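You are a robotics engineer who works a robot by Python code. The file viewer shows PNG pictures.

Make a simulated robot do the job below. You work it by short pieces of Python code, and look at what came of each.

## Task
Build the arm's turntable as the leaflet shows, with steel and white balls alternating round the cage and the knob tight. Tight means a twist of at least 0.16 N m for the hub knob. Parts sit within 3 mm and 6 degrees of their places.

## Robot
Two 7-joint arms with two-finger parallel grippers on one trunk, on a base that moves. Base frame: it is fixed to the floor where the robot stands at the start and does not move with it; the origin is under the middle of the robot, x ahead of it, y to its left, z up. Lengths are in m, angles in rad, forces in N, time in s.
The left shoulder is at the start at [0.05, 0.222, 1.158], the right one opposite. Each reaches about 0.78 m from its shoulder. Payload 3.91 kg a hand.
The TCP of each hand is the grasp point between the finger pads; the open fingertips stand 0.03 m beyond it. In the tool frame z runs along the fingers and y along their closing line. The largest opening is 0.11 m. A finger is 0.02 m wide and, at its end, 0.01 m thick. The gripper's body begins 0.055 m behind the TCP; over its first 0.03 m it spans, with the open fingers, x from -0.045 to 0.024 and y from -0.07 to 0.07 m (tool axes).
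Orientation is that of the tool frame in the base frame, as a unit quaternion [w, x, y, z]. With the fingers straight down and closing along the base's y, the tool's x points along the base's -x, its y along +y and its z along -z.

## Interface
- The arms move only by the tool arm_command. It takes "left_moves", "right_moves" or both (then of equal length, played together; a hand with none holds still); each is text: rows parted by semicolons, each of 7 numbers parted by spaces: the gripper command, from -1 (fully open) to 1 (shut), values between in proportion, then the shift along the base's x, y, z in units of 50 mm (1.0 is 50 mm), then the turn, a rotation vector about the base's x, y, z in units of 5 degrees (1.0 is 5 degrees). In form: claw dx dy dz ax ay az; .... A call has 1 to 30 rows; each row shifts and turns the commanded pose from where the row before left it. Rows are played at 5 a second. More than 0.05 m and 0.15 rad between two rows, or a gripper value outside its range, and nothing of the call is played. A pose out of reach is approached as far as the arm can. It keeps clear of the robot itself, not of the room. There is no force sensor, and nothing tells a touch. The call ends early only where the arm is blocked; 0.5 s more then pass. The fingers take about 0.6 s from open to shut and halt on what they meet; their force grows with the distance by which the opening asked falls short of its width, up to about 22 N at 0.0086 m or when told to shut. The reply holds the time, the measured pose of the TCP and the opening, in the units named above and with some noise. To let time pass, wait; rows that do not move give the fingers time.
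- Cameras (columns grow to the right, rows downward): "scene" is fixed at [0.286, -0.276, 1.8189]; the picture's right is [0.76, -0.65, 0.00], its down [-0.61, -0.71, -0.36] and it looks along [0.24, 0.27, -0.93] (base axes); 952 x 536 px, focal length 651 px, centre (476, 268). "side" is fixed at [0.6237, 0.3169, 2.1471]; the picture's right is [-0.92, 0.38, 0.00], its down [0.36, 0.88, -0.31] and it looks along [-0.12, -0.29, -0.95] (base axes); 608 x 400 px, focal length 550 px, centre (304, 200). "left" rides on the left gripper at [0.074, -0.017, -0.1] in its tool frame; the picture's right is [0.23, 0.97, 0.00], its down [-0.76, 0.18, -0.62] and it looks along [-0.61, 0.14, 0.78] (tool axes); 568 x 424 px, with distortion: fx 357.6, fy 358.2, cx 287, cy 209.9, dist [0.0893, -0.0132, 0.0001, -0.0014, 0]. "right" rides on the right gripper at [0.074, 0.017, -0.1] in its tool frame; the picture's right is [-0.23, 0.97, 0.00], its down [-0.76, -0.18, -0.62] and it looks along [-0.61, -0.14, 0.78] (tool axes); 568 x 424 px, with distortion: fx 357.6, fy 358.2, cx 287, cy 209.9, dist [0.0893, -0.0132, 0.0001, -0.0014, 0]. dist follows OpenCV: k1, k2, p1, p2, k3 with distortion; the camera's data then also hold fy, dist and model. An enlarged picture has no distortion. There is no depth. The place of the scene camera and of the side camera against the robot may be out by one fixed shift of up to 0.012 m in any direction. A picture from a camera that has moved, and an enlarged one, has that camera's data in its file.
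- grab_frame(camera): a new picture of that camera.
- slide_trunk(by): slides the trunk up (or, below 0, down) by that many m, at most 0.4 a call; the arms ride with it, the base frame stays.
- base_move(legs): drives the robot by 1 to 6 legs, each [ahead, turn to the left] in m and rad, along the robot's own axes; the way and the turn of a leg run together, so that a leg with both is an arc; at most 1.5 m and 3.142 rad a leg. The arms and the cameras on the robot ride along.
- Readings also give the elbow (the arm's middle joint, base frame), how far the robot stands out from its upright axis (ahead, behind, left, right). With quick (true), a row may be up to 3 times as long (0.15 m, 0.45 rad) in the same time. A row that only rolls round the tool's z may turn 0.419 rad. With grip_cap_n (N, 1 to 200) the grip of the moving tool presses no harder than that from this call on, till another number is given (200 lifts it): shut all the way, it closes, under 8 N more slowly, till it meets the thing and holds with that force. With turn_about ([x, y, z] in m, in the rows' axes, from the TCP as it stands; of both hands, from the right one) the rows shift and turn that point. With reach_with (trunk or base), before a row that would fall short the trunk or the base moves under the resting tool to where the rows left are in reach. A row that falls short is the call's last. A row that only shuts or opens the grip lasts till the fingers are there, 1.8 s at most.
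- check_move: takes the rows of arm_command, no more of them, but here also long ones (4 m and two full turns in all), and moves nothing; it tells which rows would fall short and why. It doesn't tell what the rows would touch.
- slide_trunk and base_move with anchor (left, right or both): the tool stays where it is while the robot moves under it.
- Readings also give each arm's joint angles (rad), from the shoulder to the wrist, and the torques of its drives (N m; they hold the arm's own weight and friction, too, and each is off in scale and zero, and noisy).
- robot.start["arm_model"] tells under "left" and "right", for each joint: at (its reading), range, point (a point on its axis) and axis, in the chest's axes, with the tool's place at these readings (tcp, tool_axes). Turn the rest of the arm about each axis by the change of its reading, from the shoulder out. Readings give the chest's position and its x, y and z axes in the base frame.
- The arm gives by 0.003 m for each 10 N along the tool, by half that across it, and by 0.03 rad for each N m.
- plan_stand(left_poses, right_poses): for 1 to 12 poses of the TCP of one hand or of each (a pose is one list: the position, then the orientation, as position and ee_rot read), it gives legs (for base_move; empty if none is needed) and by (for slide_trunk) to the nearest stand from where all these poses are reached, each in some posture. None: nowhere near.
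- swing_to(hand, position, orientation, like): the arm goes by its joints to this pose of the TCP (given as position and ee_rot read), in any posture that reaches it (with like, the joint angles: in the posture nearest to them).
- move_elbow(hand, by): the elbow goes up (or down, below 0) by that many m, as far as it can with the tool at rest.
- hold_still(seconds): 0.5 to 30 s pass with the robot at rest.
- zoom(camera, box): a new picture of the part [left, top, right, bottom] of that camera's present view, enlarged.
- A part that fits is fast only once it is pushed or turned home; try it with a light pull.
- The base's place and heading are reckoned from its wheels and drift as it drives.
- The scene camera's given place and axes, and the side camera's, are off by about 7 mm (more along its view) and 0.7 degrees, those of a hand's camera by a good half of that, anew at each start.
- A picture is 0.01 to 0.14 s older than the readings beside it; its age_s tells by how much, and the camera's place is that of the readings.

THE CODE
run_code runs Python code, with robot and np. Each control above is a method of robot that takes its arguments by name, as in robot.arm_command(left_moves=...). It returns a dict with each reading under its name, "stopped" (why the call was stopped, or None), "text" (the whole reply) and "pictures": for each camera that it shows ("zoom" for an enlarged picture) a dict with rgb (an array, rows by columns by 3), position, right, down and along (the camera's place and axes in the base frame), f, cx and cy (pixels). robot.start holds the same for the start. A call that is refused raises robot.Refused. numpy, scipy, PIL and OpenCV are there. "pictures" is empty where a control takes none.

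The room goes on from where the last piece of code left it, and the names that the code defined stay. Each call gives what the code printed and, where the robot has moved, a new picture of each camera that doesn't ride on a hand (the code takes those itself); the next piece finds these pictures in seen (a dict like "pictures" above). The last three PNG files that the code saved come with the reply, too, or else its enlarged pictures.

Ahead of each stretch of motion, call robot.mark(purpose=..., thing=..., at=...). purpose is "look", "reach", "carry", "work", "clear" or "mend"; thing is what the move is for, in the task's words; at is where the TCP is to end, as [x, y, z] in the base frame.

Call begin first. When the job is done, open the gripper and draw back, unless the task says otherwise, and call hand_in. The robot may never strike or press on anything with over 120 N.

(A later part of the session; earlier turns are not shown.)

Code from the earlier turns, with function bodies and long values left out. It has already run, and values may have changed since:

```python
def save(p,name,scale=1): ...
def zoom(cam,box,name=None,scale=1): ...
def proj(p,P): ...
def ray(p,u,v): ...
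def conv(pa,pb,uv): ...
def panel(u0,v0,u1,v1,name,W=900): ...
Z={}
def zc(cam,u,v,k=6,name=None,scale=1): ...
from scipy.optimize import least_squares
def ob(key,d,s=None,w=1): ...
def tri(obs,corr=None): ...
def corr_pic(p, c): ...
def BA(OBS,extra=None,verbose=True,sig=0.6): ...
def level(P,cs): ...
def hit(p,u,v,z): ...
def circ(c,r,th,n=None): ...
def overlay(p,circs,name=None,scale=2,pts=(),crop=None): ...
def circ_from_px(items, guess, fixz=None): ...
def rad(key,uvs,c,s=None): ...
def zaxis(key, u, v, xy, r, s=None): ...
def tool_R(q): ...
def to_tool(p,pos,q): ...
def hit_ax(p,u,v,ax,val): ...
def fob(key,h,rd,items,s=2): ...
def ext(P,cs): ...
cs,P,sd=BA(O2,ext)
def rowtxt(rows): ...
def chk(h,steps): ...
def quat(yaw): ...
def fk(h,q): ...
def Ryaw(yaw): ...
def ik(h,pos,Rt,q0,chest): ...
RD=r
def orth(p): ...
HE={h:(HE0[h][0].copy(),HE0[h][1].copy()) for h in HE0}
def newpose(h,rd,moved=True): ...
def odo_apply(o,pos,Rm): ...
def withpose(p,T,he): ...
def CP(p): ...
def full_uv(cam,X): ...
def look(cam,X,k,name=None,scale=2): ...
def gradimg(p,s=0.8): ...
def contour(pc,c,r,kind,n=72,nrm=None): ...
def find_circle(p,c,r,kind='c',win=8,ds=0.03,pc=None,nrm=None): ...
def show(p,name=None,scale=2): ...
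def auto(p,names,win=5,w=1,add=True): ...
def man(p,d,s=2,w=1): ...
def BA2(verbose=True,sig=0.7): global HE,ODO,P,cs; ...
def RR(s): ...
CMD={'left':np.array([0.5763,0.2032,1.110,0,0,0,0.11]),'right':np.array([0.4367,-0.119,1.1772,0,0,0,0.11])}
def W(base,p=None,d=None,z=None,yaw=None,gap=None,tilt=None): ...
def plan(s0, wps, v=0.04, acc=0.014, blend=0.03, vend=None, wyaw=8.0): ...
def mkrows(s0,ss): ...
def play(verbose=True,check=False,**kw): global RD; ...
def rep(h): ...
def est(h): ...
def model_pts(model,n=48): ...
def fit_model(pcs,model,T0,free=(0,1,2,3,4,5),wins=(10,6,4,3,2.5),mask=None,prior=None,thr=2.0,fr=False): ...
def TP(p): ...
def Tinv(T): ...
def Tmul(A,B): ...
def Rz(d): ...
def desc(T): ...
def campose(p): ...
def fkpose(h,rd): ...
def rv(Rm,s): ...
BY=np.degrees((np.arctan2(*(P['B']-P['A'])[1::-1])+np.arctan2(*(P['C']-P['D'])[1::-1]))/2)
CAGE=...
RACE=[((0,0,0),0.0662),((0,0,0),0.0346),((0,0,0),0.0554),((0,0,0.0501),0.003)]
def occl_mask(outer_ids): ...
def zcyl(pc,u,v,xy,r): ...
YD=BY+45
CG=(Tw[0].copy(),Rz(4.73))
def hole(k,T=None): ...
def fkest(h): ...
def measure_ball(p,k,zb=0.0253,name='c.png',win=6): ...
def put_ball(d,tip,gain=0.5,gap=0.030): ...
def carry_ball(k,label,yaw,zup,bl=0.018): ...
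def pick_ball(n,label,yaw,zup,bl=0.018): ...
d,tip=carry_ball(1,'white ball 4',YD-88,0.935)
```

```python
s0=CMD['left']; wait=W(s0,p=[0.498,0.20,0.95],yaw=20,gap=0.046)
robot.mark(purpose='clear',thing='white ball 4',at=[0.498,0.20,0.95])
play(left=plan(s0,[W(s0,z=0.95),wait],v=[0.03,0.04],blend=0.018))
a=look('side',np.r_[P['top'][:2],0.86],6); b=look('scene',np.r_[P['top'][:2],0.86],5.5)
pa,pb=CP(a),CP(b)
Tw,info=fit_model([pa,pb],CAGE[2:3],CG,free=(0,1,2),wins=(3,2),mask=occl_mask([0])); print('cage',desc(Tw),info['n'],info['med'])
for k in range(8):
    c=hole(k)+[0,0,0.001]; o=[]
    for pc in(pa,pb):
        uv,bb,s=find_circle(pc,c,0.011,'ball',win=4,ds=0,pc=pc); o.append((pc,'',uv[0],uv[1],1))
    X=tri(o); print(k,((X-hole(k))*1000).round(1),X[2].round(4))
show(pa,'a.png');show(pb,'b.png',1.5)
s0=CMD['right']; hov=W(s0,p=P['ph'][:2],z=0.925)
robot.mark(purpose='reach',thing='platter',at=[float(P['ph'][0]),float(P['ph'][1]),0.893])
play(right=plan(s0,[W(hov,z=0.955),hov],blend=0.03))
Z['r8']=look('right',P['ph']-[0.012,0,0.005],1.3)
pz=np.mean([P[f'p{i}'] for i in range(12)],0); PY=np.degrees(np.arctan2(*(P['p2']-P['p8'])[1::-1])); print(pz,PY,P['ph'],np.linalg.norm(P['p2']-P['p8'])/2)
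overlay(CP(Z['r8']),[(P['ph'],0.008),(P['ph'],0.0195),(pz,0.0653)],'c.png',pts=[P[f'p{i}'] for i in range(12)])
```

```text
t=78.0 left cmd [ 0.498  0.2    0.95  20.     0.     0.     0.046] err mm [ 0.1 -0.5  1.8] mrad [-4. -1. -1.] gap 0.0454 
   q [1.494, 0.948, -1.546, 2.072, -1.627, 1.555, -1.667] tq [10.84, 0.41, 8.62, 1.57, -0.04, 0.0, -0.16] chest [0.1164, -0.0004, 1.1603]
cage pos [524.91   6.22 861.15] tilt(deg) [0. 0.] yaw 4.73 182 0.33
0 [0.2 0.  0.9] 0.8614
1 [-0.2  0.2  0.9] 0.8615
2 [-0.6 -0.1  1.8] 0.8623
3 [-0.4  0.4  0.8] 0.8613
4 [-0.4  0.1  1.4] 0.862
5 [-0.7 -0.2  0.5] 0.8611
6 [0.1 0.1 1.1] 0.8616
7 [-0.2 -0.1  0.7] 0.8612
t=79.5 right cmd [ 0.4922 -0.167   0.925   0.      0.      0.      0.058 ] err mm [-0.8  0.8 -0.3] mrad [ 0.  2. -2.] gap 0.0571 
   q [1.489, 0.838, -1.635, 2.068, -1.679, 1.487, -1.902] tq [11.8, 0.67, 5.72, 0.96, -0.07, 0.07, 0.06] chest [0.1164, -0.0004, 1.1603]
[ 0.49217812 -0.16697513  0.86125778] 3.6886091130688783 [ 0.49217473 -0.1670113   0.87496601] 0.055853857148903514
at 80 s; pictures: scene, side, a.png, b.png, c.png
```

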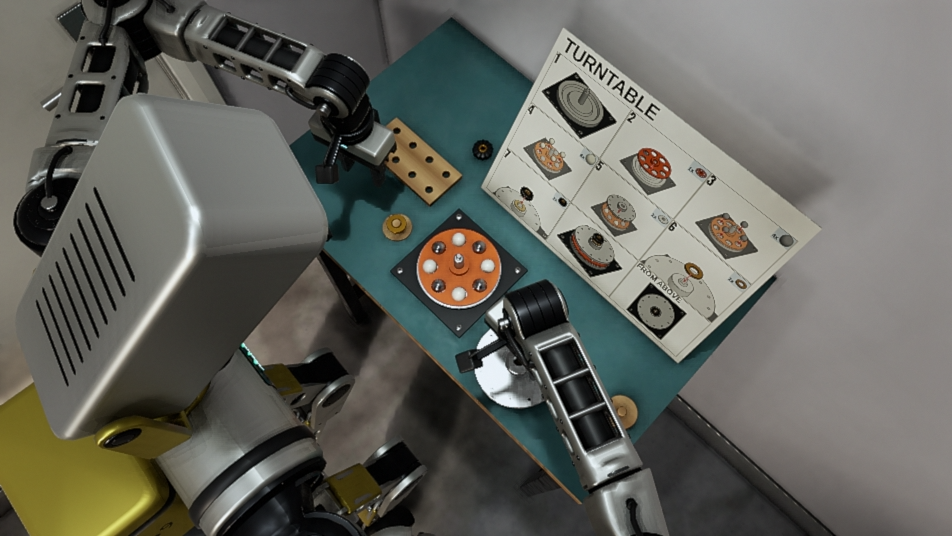

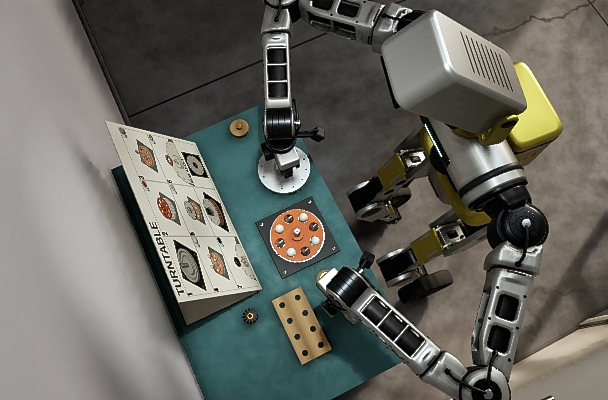

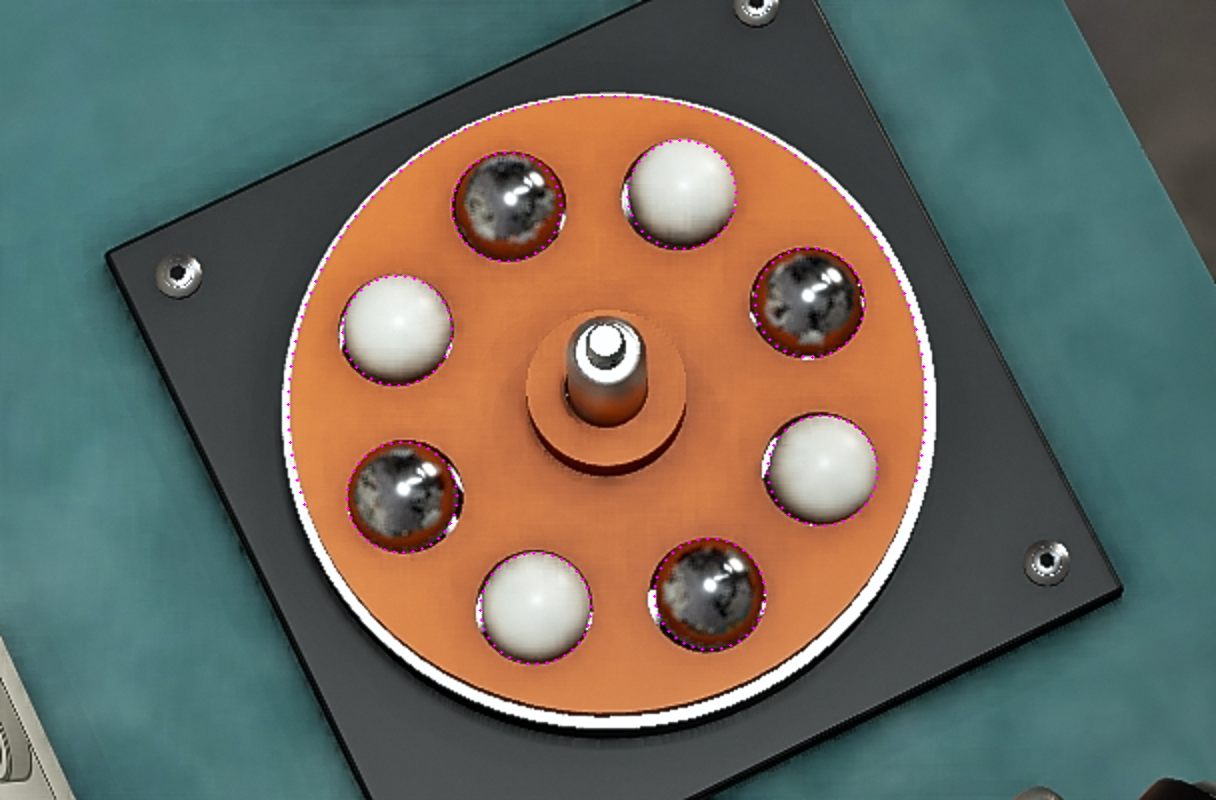

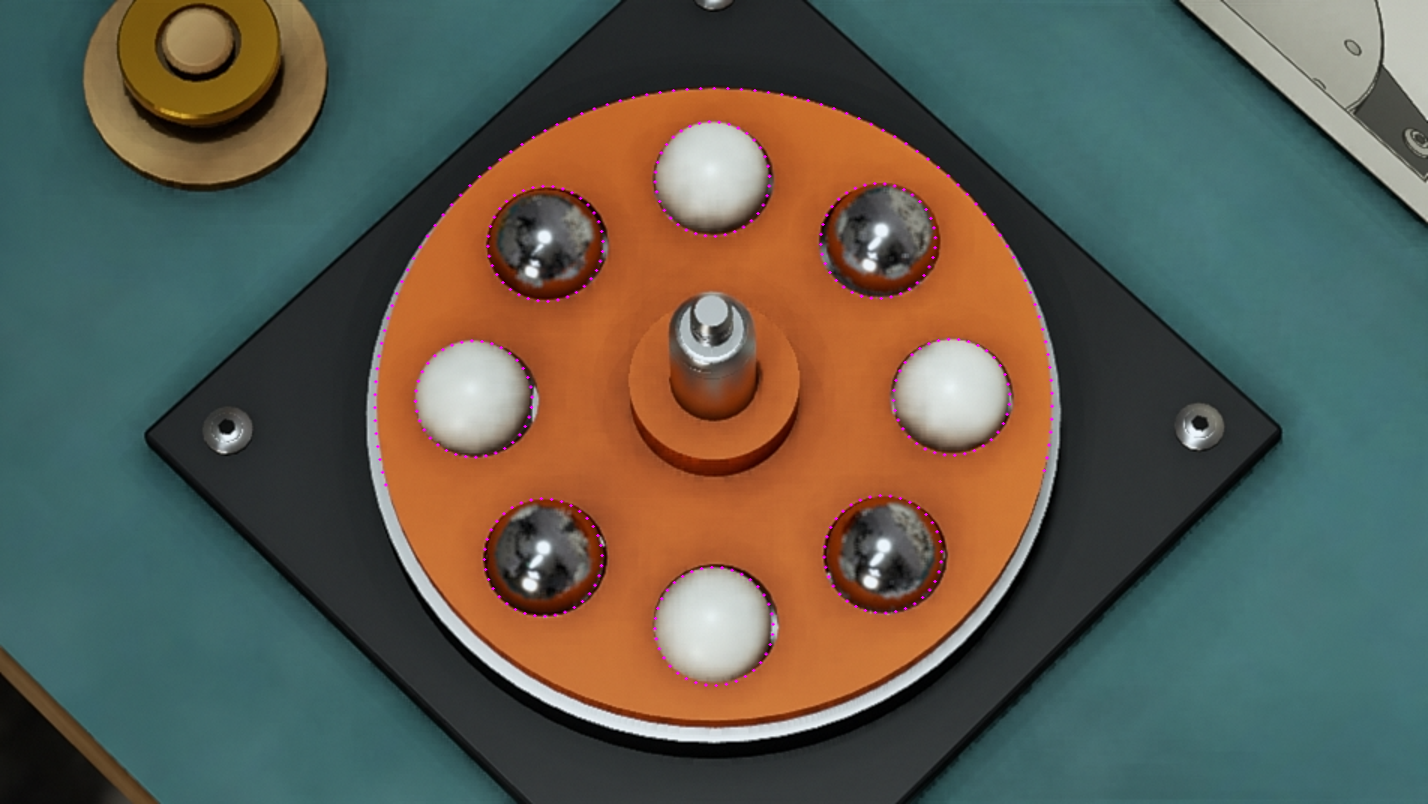

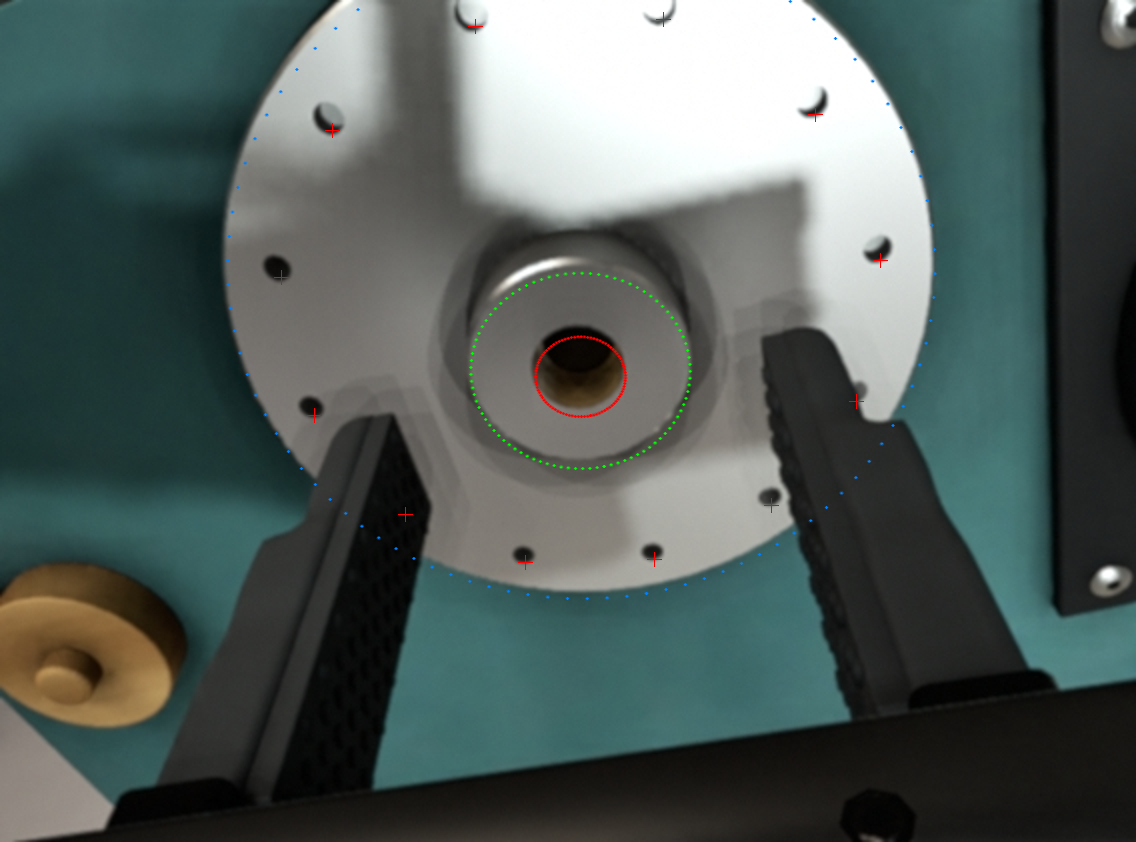

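```python
PLAT=[((0,0,0.0137),0.008),((0,0,0),0.0653)]+[((0.05585*np.cos(a_),0.05585*np.sin(a_),0),0.0022) for a_ in np.arange(12)*np.pi/6]
Tk=fkpose('right',RD); pw=withpose(Z['r8'],Tk,HE['right'])
Tp,info=fit_model([pw],PLAT,(pz+[-0.0015,0,0],Rz(PY)),free=(0,1,2,5),wins=(7,4,3,2,2),fr=True); print(desc(Tp),info)
print('platter-tcp',((Tp[0]-Tk[0])*1000).round(1),'fk-cmd',((Tk[0]-CMD['right'][:3])*1000).round(1),rv(Tk[1],CMD['right']))
show(pw,'a.png')
Tp0,info=fit_model([CP(Z['s_pl']),CP(Z['d_pl'])],PLAT,(pz,Rz(PY)),free=(0,1,2,5),wins=(3,2,2),fr=True); print(desc(Tp0),info)
```

```text
pos [ 491.88 -168.11  861.36] tilt(deg) [0. 0.] yaw 3.62 {'n': 544, 'med': 0.24, 'x': array([ 1.2 , -1.14,  0.1 ,  0.  ,  0.  , -1.11]), 'dr': array([ 0.1 , -0.08, -0.15, -0.03, -1.7 ,  0.05,  0.05,  0.26, -0.68,  0.19, -0.02, -0.05,  0.58, -0.14])}
platter-tcp [ -0.2  -1.5 -64. ] fk-cmd [-0.   0.4  0.4] [ 0.1 -0.2 -4.9]
pos [ 492.2  -167.1   860.45] tilt(deg) [0. 0.] yaw 3.76 {'n': 1319, 'med': 0.25, 'x': array([ 0.02, -0.13, -0.81,  0.  ,  0.  ,  1.23]), 'dr': array([0.09, 0.09, 0.25, 0.23, 0.22, 0.24, 0.29, 0.24, 0.25, 0.26, 0.24, 0.25, 0.24, 0.24])}
at 80 s; pictures: a.png
```

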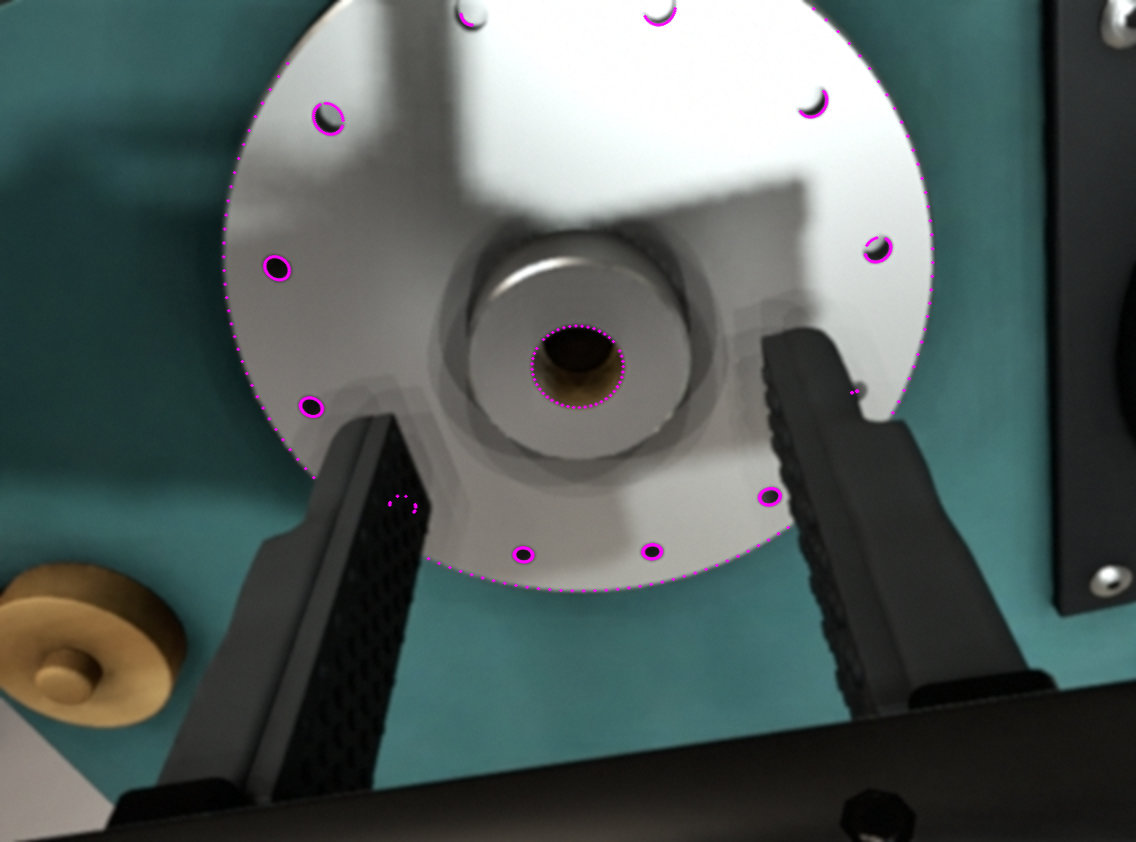

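```python
PLAT=[((0,0,0.0137),0.0081),((0,0,0),0.0653)]+[((0.05585*np.cos(a_),0.05585*np.sin(a_),0),0.0023) for a_ in np.arange(12)*np.pi/6]
s0=CMD['right']; g=W(s0,d=[-0.0002,-0.001,-0.0323],gap=0.05)
play(right=plan(s0,[g],v=0.02)+[W(g,gap=0.0)])
Z['r9']=look('right',P['ph']-[0.012,0,0.005],1.15)
t=TP(Z['r9']); Pin,info=fit_model([t],PLAT,(np.array([0,0,0.0318]),Rz(180-PY)@np.diag([1,-1,-1.])),wins=(8,5,3,2,2)); print('in hand',desc(Pin),info['n'],info['med']); show(t,'c.png')
```

```text
t=81.4 right cmd [ 0.492  -0.168   0.8927  0.      0.      0.      0.    ] err mm [-0.2 -0.3 -1.4] mrad [-2.  0. -2.] gap 0.0393 
   q [1.424, 0.834, -1.674, 2.051, -1.759, 1.431, -1.906] tq [11.14, 0.57, 5.62, 0.64, 0.19, 0.0, -0.02] chest [0.1164, -0.0005, 1.1603]
in hand pos [-0.13 -0.07 31.89] tilt(deg) [0.05 0.04] yaw 176.15 592 0.26
at 81 s; pictures: scene, side, c.png
```

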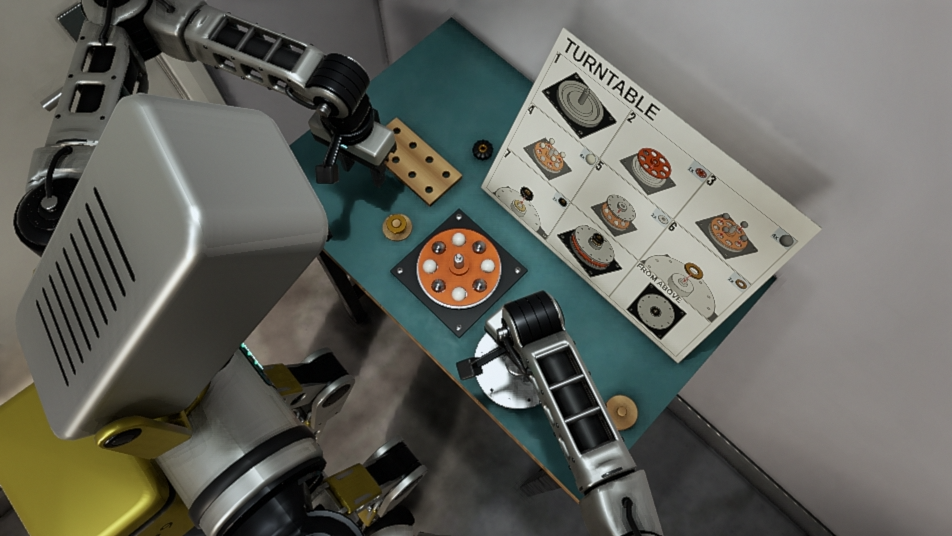

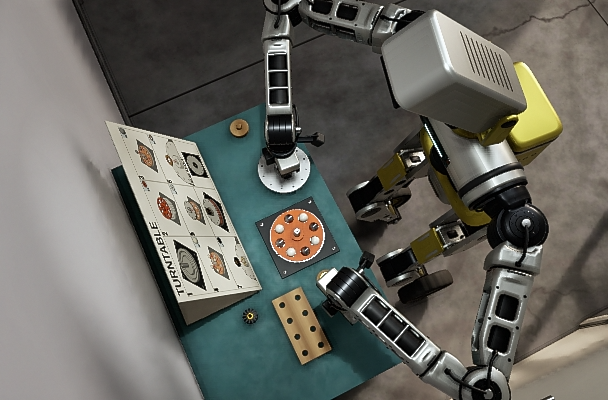

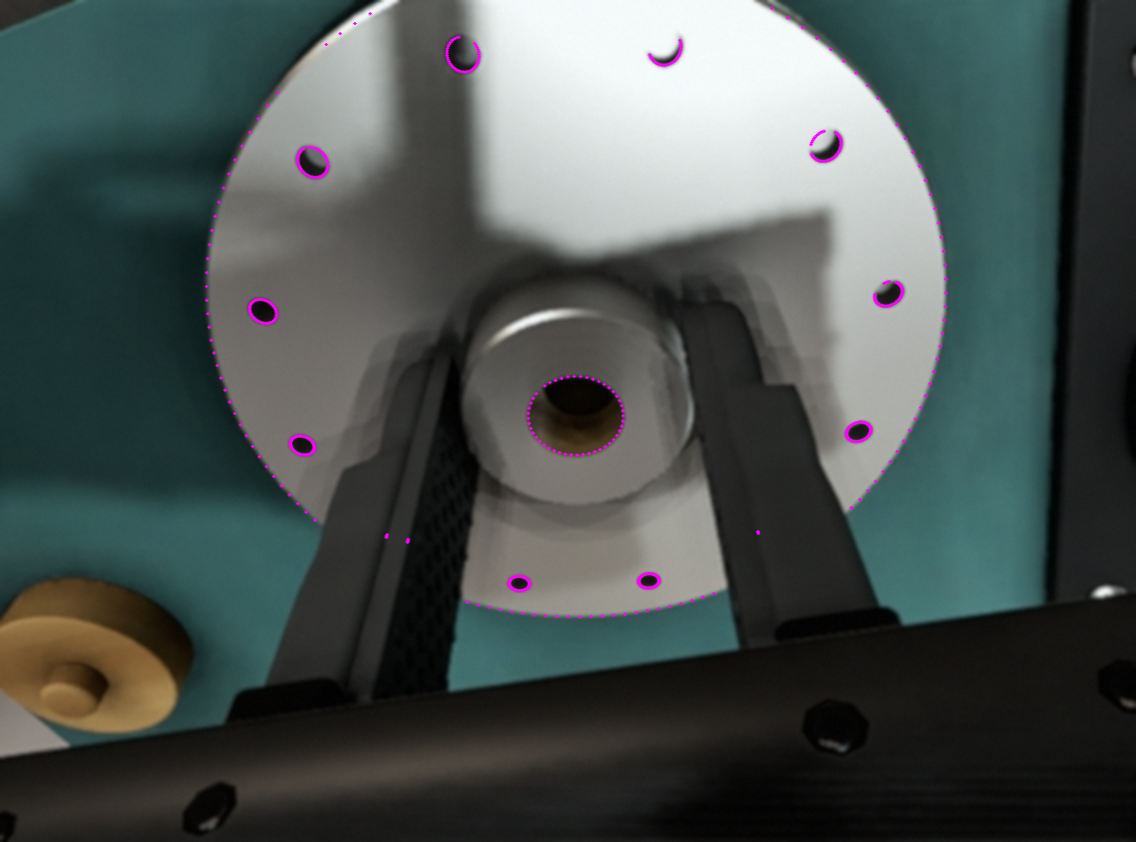

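```python
AX=np.array([0.5245,0.0059]); yaw=BY-PY+0.1
s0=CMD['right']; hov=W(s0,p=AX+[0.0002,-0.0003],z=0.9405,yaw=yaw)
ss=plan(s0,[W(s0,z=0.91),W(s0,z=0.968),W(hov,z=0.968),hov],v=[0.012,0.03,0.035,0.012],blend=[0.003,0.03,0.012])
print(len(ss),play(right=ss,check=True))
robot.mark(purpose='carry',thing='platter',at=[float(AX[0]),float(AX[1]),0.911])
play(right=ss)
Z['r10']=look('right',np.r_[AX,0.91]-[0.012,0,0],1.05)
t=TP(Z['r10']); Pin,info=fit_model([t],PLAT,Pin,wins=(5,3,2,2)); print('in hand',desc(Pin),info['n'],info['med']); show(t,'c.png')
a=look('side',np.r_[AX,0.9],6); b=look('scene',np.r_[AX,0.9],5.5)
pa,pb=CP(a),CP(b)
Tk=fkpose('right',RD); print('fk',desc(Tmul(Tk,Pin)))
Tw,info=fit_model([pa,pb],PLAT[1:],(np.r_[AX,0.9086],Rz(BY)),free=(0,1,2,5),wins=(8,5,3,2)); print('fixed',desc(Tw),info['n'],info['med'])
show(pa,'a.png');show(pb,'b.png',1.5)
```

```text
12 every row is in reach
t=84.2 right cmd [0.5247 0.0056 0.9405 0.9472 0.     0.     0.    ] err mm [1.3 0.5 1.4] mrad [ 4. -2. -3.] gap 0.0393 
   q [1.518, 0.243, -1.6, 1.653, -1.627, 1.531, -1.745] tq [14.81, -0.12, 7.25, -0.01, 0.01, 0.09, 0.01] chest [0.1172, -0.0001, 1.16]
in hand pos [-0.09 -0.07 32.05] tilt(deg) [-0.04 -0.15] yaw 176.16 567 0.49
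fk pos [526.15   6.14 909.88] tilt(deg) [-0.06 -0.26] yaw 4.62
fixed pos [525.88   6.13 906.87] tilt(deg) [0. 0.] yaw 4.66 658 0.55
at 84 s; pictures: scene, side, c.png, a.png, b.png
```

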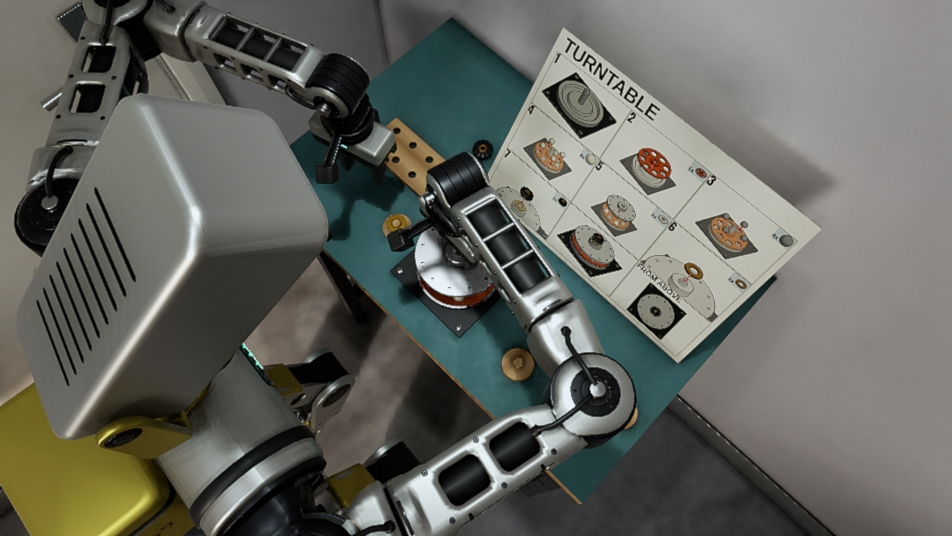

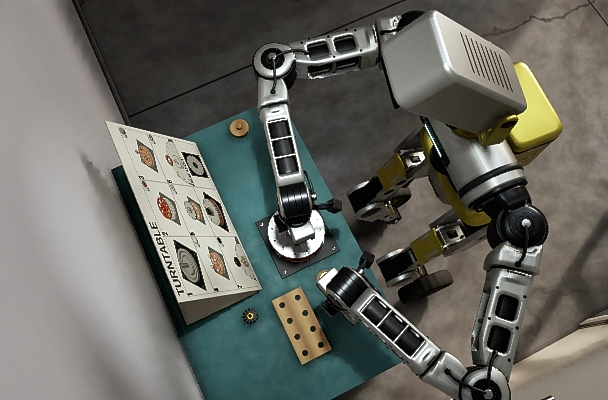

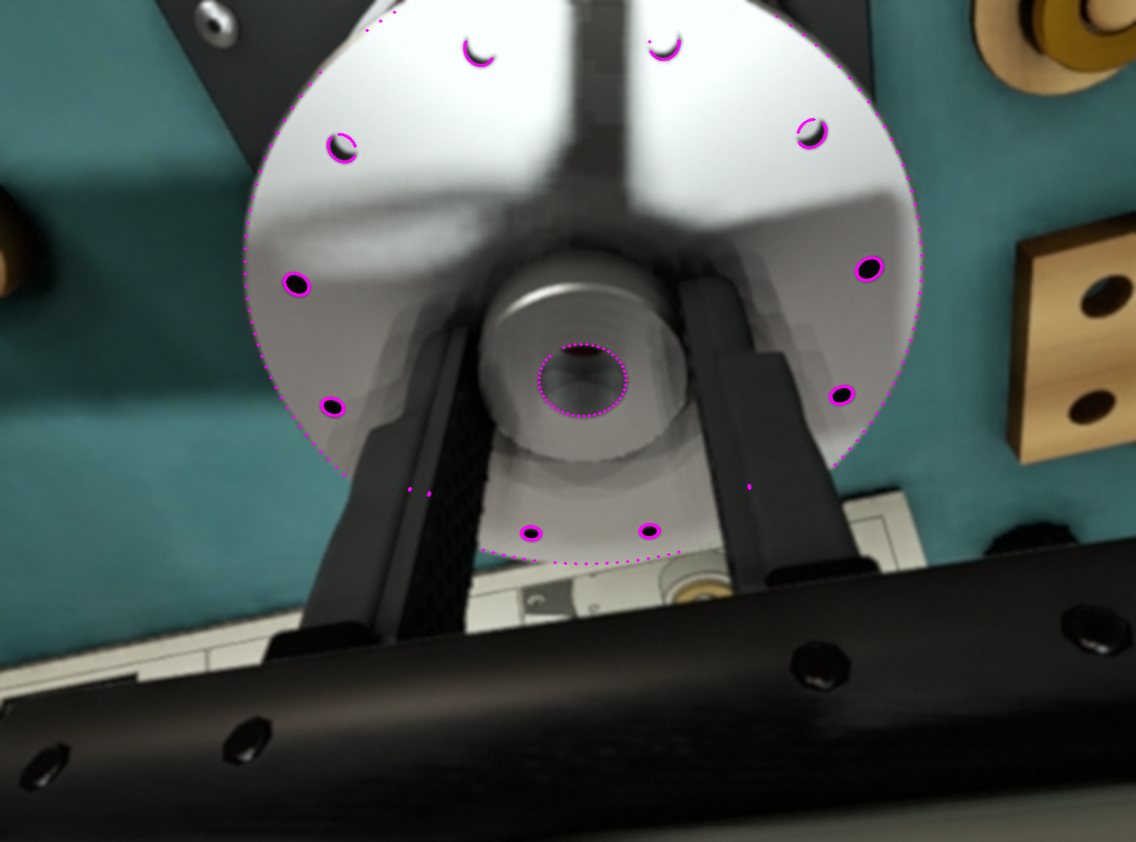

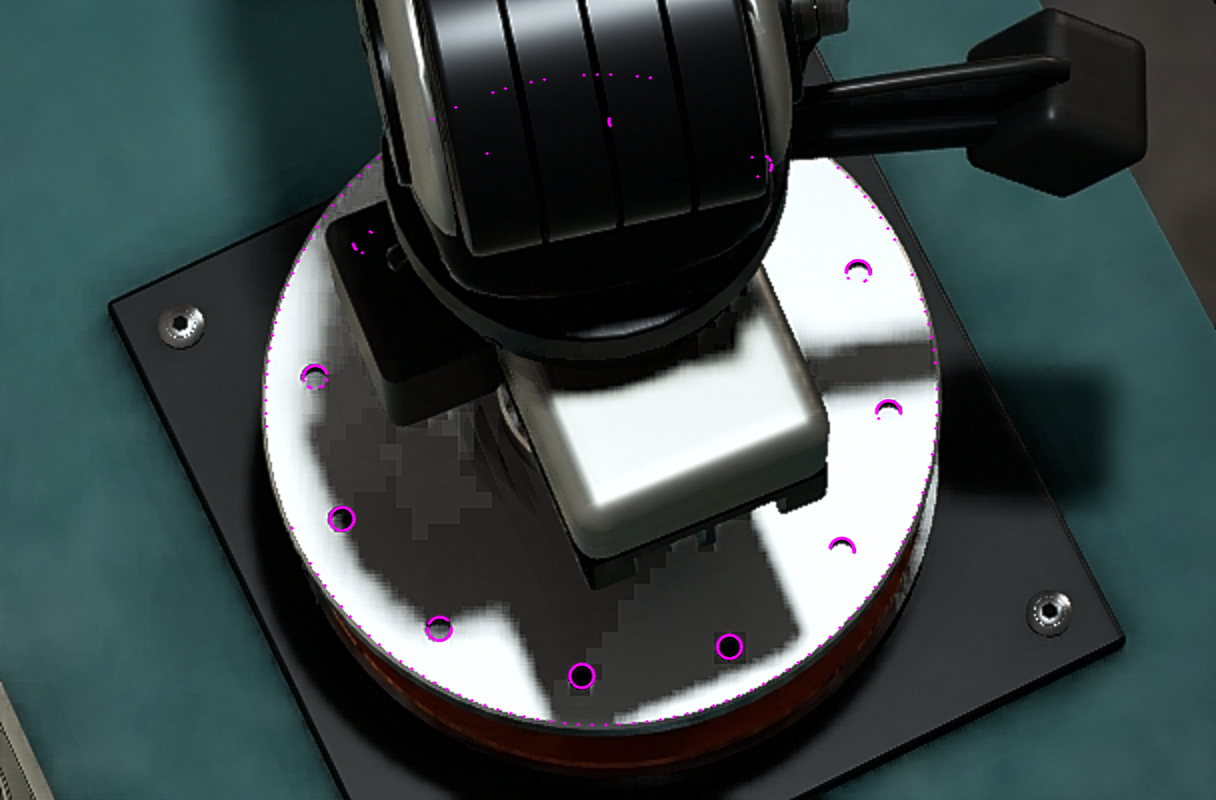

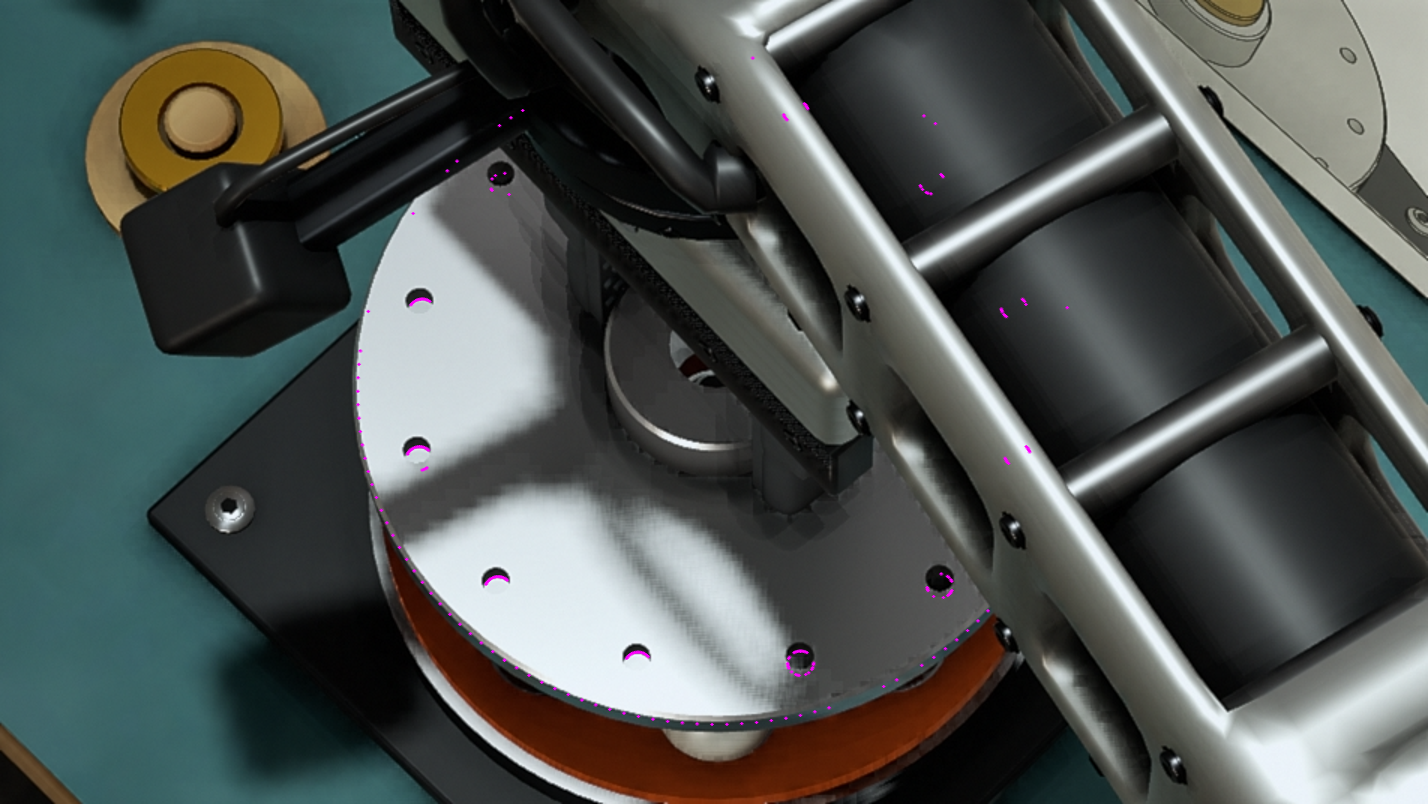

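```python
def plat_from_holes(items,z0):
    HP=np.array([m[0] for m in PLAT[2:]],float); ob_=[]
    for pc,uvs,s in items:
        q=proj(pc,HP@Rz(BY).T+np.r_[AX,z0])
        for u,v in uvs: ob_.append((pc,np.argmin(np.linalg.norm(q-[u/s,v/s],axis=1)),np.array([u/s,v/s])))
    f=lambda x: np.concatenate([proj(pc,x[:3]+Rz(x[3])@HP[i])[0]-uv for pc,i,uv in ob_])
    s=least_squares(f,np.r_[AX,z0,BY],x_scale=[1e-3]*3+[1]); return s.x,np.abs(s.fun).max()
x,e=plat_from_holes([(pb,[(500,174),(419.5,301),(416.5,450),(496,580.5),(636.5,657),(800,657),(939.5,579.5)],1.5),(pa,[(342,518),(439,628),(582,675.5),(729.5,646),(314,377),(842,549.5),(888.5,412.5),(858,272)],2)],0.909)
print(x.round(5),e)
Tr,info=fit_model([CP(Z['s_base']),CP(Z['d_base'])],RACE,(P['top']-[0,0,0.0501],np.eye(3)),free=(0,1,2),wins=(3,2,2),fr=True); print('race',desc(Tr),P['top'])
```

```text
[0.52605 0.00667 0.90955 4.59984] 1.176818467523816
race pos [524.48   5.85 855.81] tilt(deg) [0. 0.] yaw 0.00 [0.52453061 0.00581066 0.90648394]
at 84 s; pictures: none, as the robot has not moved
```

```python
Tk0=fkpose('right',RD)
s0=CMD['right']; g1=W(s0,d=[-0.001,-0.0005,-0.0025]); g2=W(g1,d=[0,0,-0.0125])
play(right=plan(s0,[g1,g2],v=0.004,blend=0.0005))
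Tk=fkpose('right',RD); print('fk',desc(Tmul(Tk,Pin)))
Z['r11']=look('right',np.r_[AX,0.9]-[0.012,0,0],1.1)
t=TP(Z['r11']); Pin2,info=fit_model([t],PLAT,Pin,wins=(5,3,2,2)); print('in hand',desc(Pin2),info['n'],info['med']); show(t,'c.png')
```

```text
t=85.5 right cmd [0.5237 0.0051 0.9255 0.9472 0.     0.     0.    ] err mm [0.4 0.1 1.2] mrad [ 4. -2. -3.] gap 0.0393 
   q [1.492, 0.246, -1.621, 1.656, -1.653, 1.504, -1.744] tq [14.96, -1.23, 7.11, 0.04, -0.01, 0.16, 0.0] chest [0.1171, -0.0001, 1.16]
fk pos [524.17   5.52 894.14] tilt(deg) [ 0.02 -0.39] yaw 4.72
in hand pos [-0.1  -0.06 31.88] tilt(deg) [ 0.09 -0.05] yaw 176.17 578 0.29
at 85 s; pictures: scene, side, c.png
```

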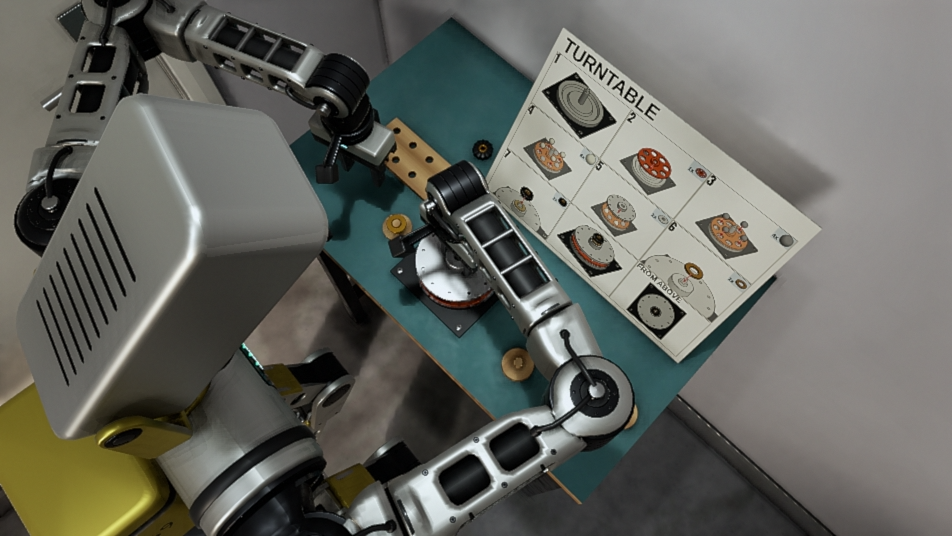

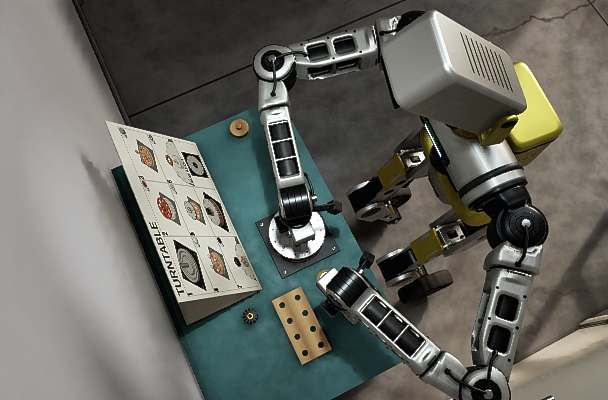

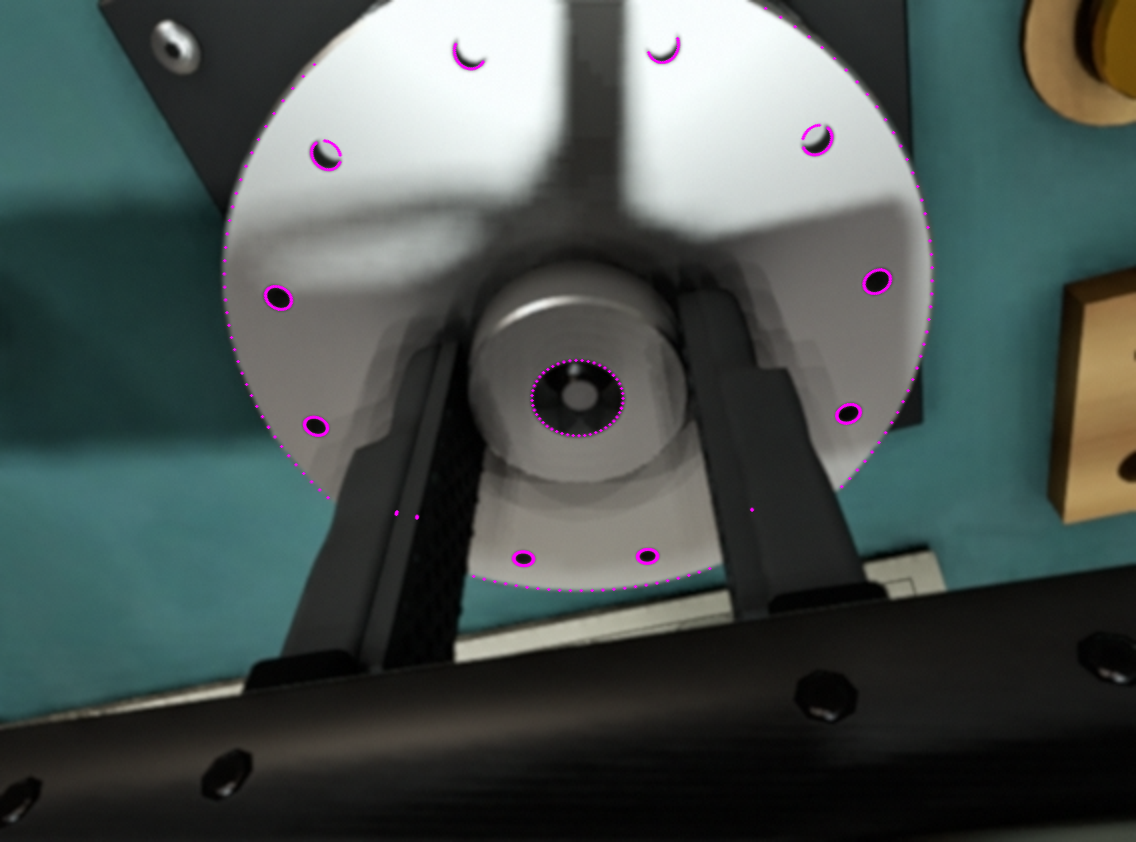

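```python
s0=CMD['right']; g2=W(s0,d=[0.0002,0.0001,-0.0155])
play(right=plan(s0,[g2],v=0.005))
Tk=fkpose('right',RD); print('fk',desc(Tmul(Tk,Pin)))
Z['r12']=look('right',np.r_[AX,0.89]-[0.012,0,0],1.1)
t=TP(Z['r12']); Pin2,info=fit_model([t],PLAT,Pin,wins=(5,3,2,2)); print('in hand',desc(Pin2),info['n'],info['med']); show(t,'c.png')
p=look('left',np.r_[AX,0.87],3,'a.png')
```

```text
t=86.5 right cmd [0.5239 0.0052 0.91   0.9472 0.     0.     0.    ] err mm [0.2 0.4 2.5] mrad [ 0. -2. -5.] gap 0.0393 
   q [1.47, 0.241, -1.639, 1.642, -1.676, 1.487, -1.747] tq [12.49, -0.55, 5.2, 0.41, -0.22, -0.09, -0.04] chest [0.1168, -0.0001, 1.1601]
fk pos [525.03   4.9  880.76] tilt(deg) [ 0.   -0.09] yaw 4.57
in hand pos [-0.07 -0.01 31.85] tilt(deg) [ 0.08 -0.04] yaw 176.15 563 0.28
at 87 s; pictures: scene, side, c.png, a.png
```

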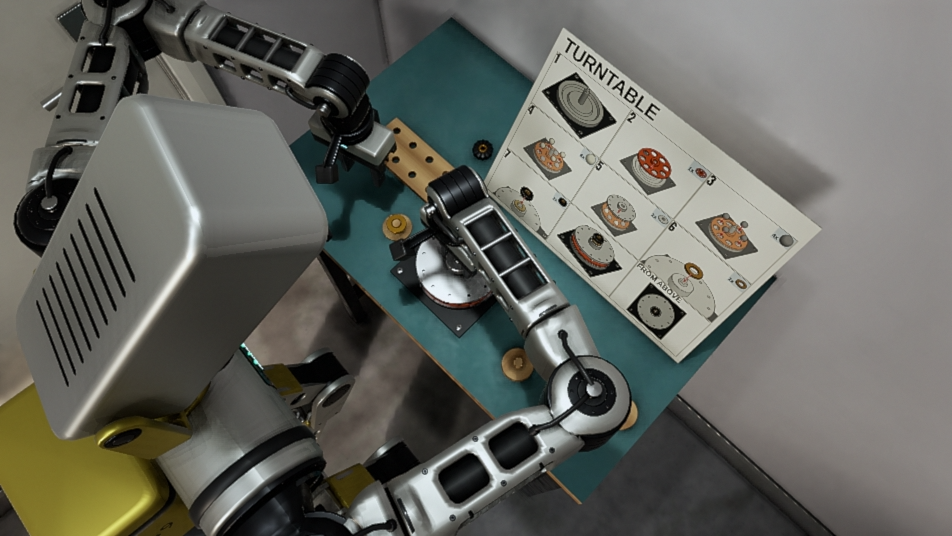

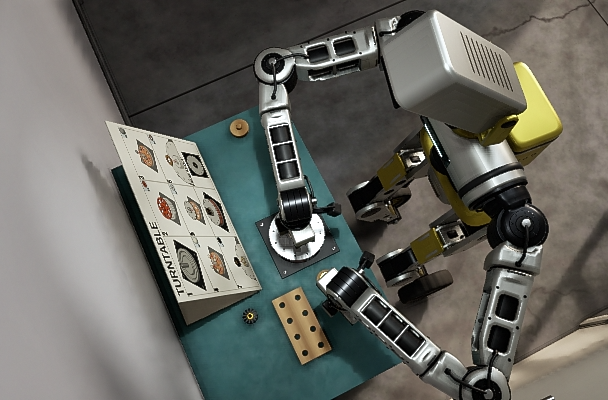

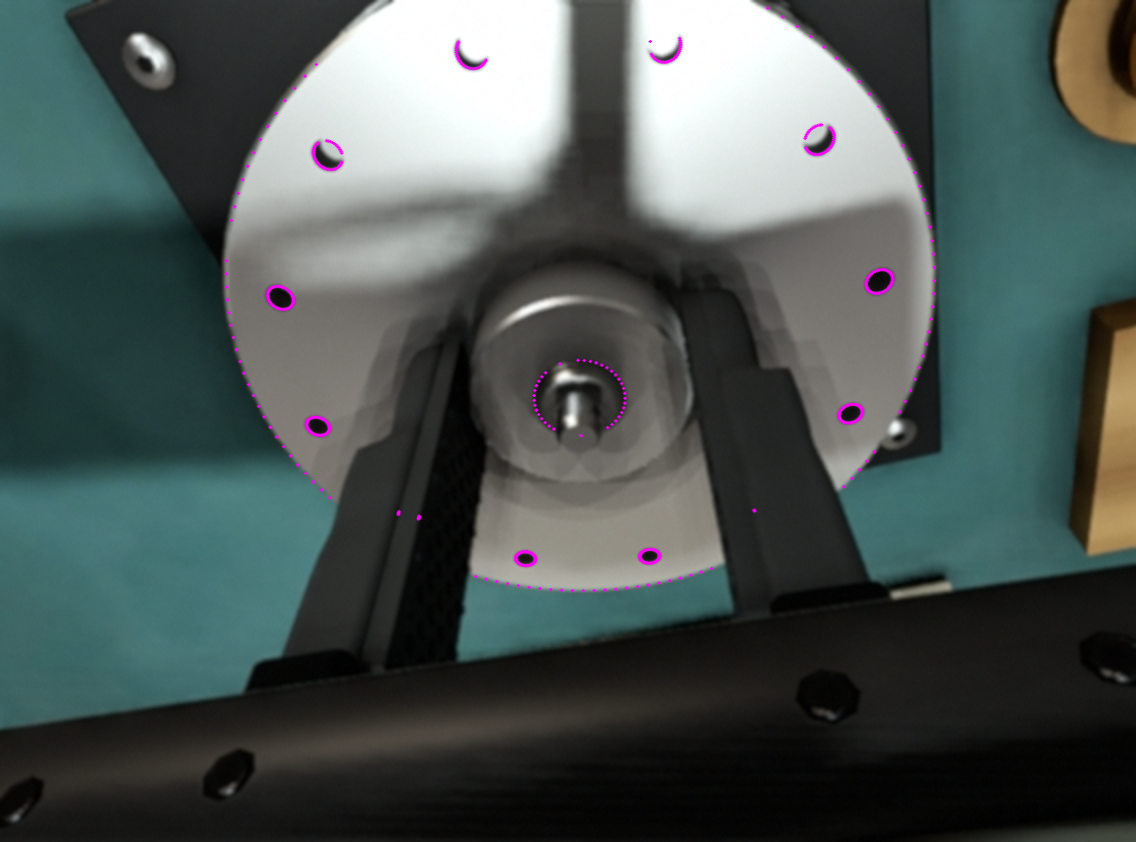

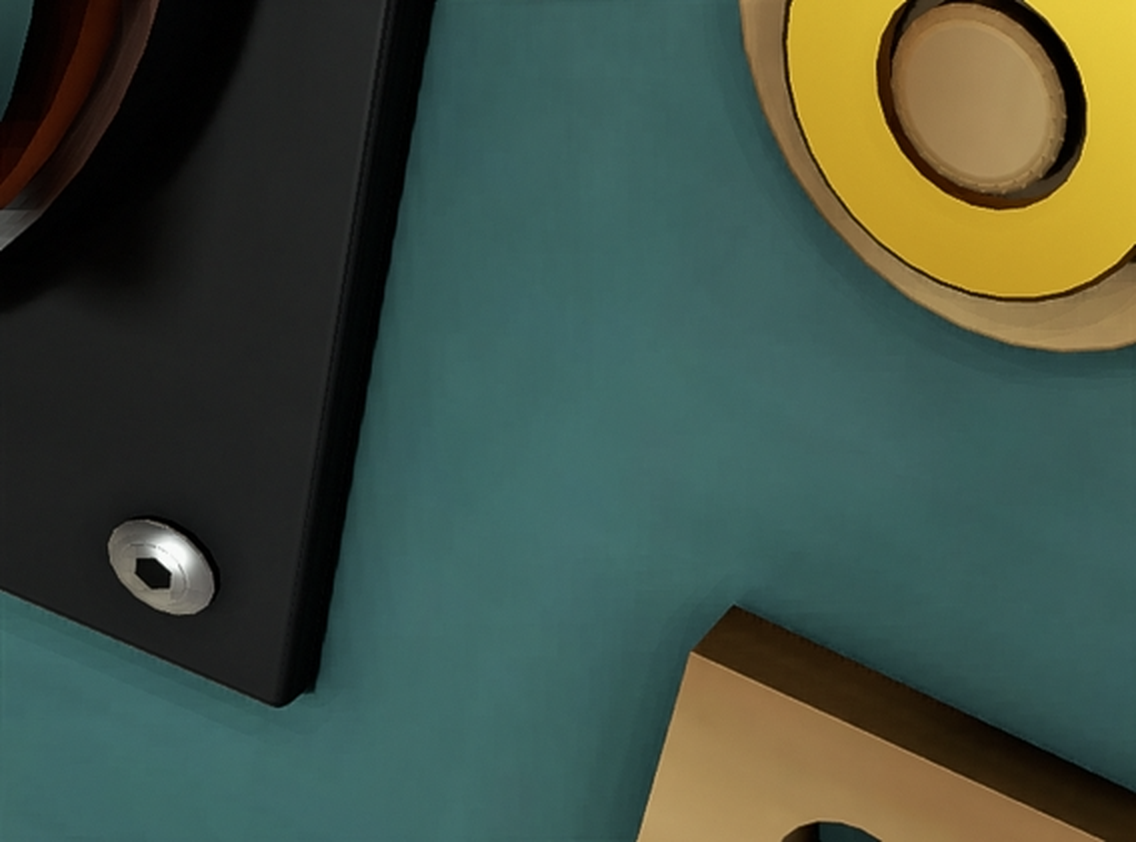

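```python
s0=CMD['right']; o=W(s0,d=[0,0,0.0012],gap=0.056)
wait=W(o,p=[0.45,-0.27,1.0],gap=0.07)
robot.mark(purpose='clear',thing='platter',at=[0.45,-0.27,1.0])
play(right=[W(s0,d=[0,0,0.0012]),o]+plan(o,[W(o,z=0.975),wait],v=[0.03,0.04],blend=0.025))
a=look('side',np.r_[AX,0.88],6); b=look('scene',np.r_[AX,0.88],5.5)
pa,pb=CP(a),CP(b)
Tw,info=fit_model([pa,pb],PLAT,(np.r_[AX,0.8803],Rz(BY)),free=(0,1,2,5),wins=(3,2,2)); print('fixed',desc(Tw),info['n'],info['med'])
PL=Tw
show(pa,'a.png');show(pb,'b.png',1.5)
s0=CMD['left']; hov=W(s0,p=P['wash'][:2],z=0.908)
robot.mark(purpose='reach',thing='washer',at=[float(P['wash'][0]),float(P['wash'][1]),0.883])
play(left=plan(s0,[W(hov,z=0.935),hov],blend=0.025))
Z['l5']=look('left',P['wash']+[0,0,0.003],2.2)
Tk=fkpose('left',RD); pw=withpose(Z['l5'],Tk,HE['left'])
overlay(pw,[(P['wash'],0.0083),(P['wash'],0.0154)],'c.png')
```

```text
t=90.1 right cmd [ 0.45   -0.27    1.      0.9472  0.      0.      0.07  ] err mm [0.6 1.7 0.8] mrad [ 4. -2. -3.] gap 0.0694 
   q [1.6, 1.255, -1.478, 2.246, -1.489, 1.655, -2.162] tq [8.31, -0.7, 5.36, -0.5, -0.04, 0.17, 0.05] chest [0.117, -0.0001, 1.1597]
fixed pos [524.73   5.88 880.64] tilt(deg) [0. 0.] yaw 4.58 1355 0.49
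t=91.7 left cmd [ 0.4979  0.1294  0.908  20.      0.      0.      0.046 ] err mm [ 0.8  0.2 -0.4] mrad [-4. -1. -1.] gap 0.0454 
   q [1.438, 0.714, -1.628, 2.004, -1.721, 1.478, -1.494] tq [12.33, 0.31, 9.16, 2.1, -0.02, -0.1, -0.14] chest [0.1169, -0.0001, 1.1605]
at 92 s; pictures: scene, side, a.png, b.png, c.png
```

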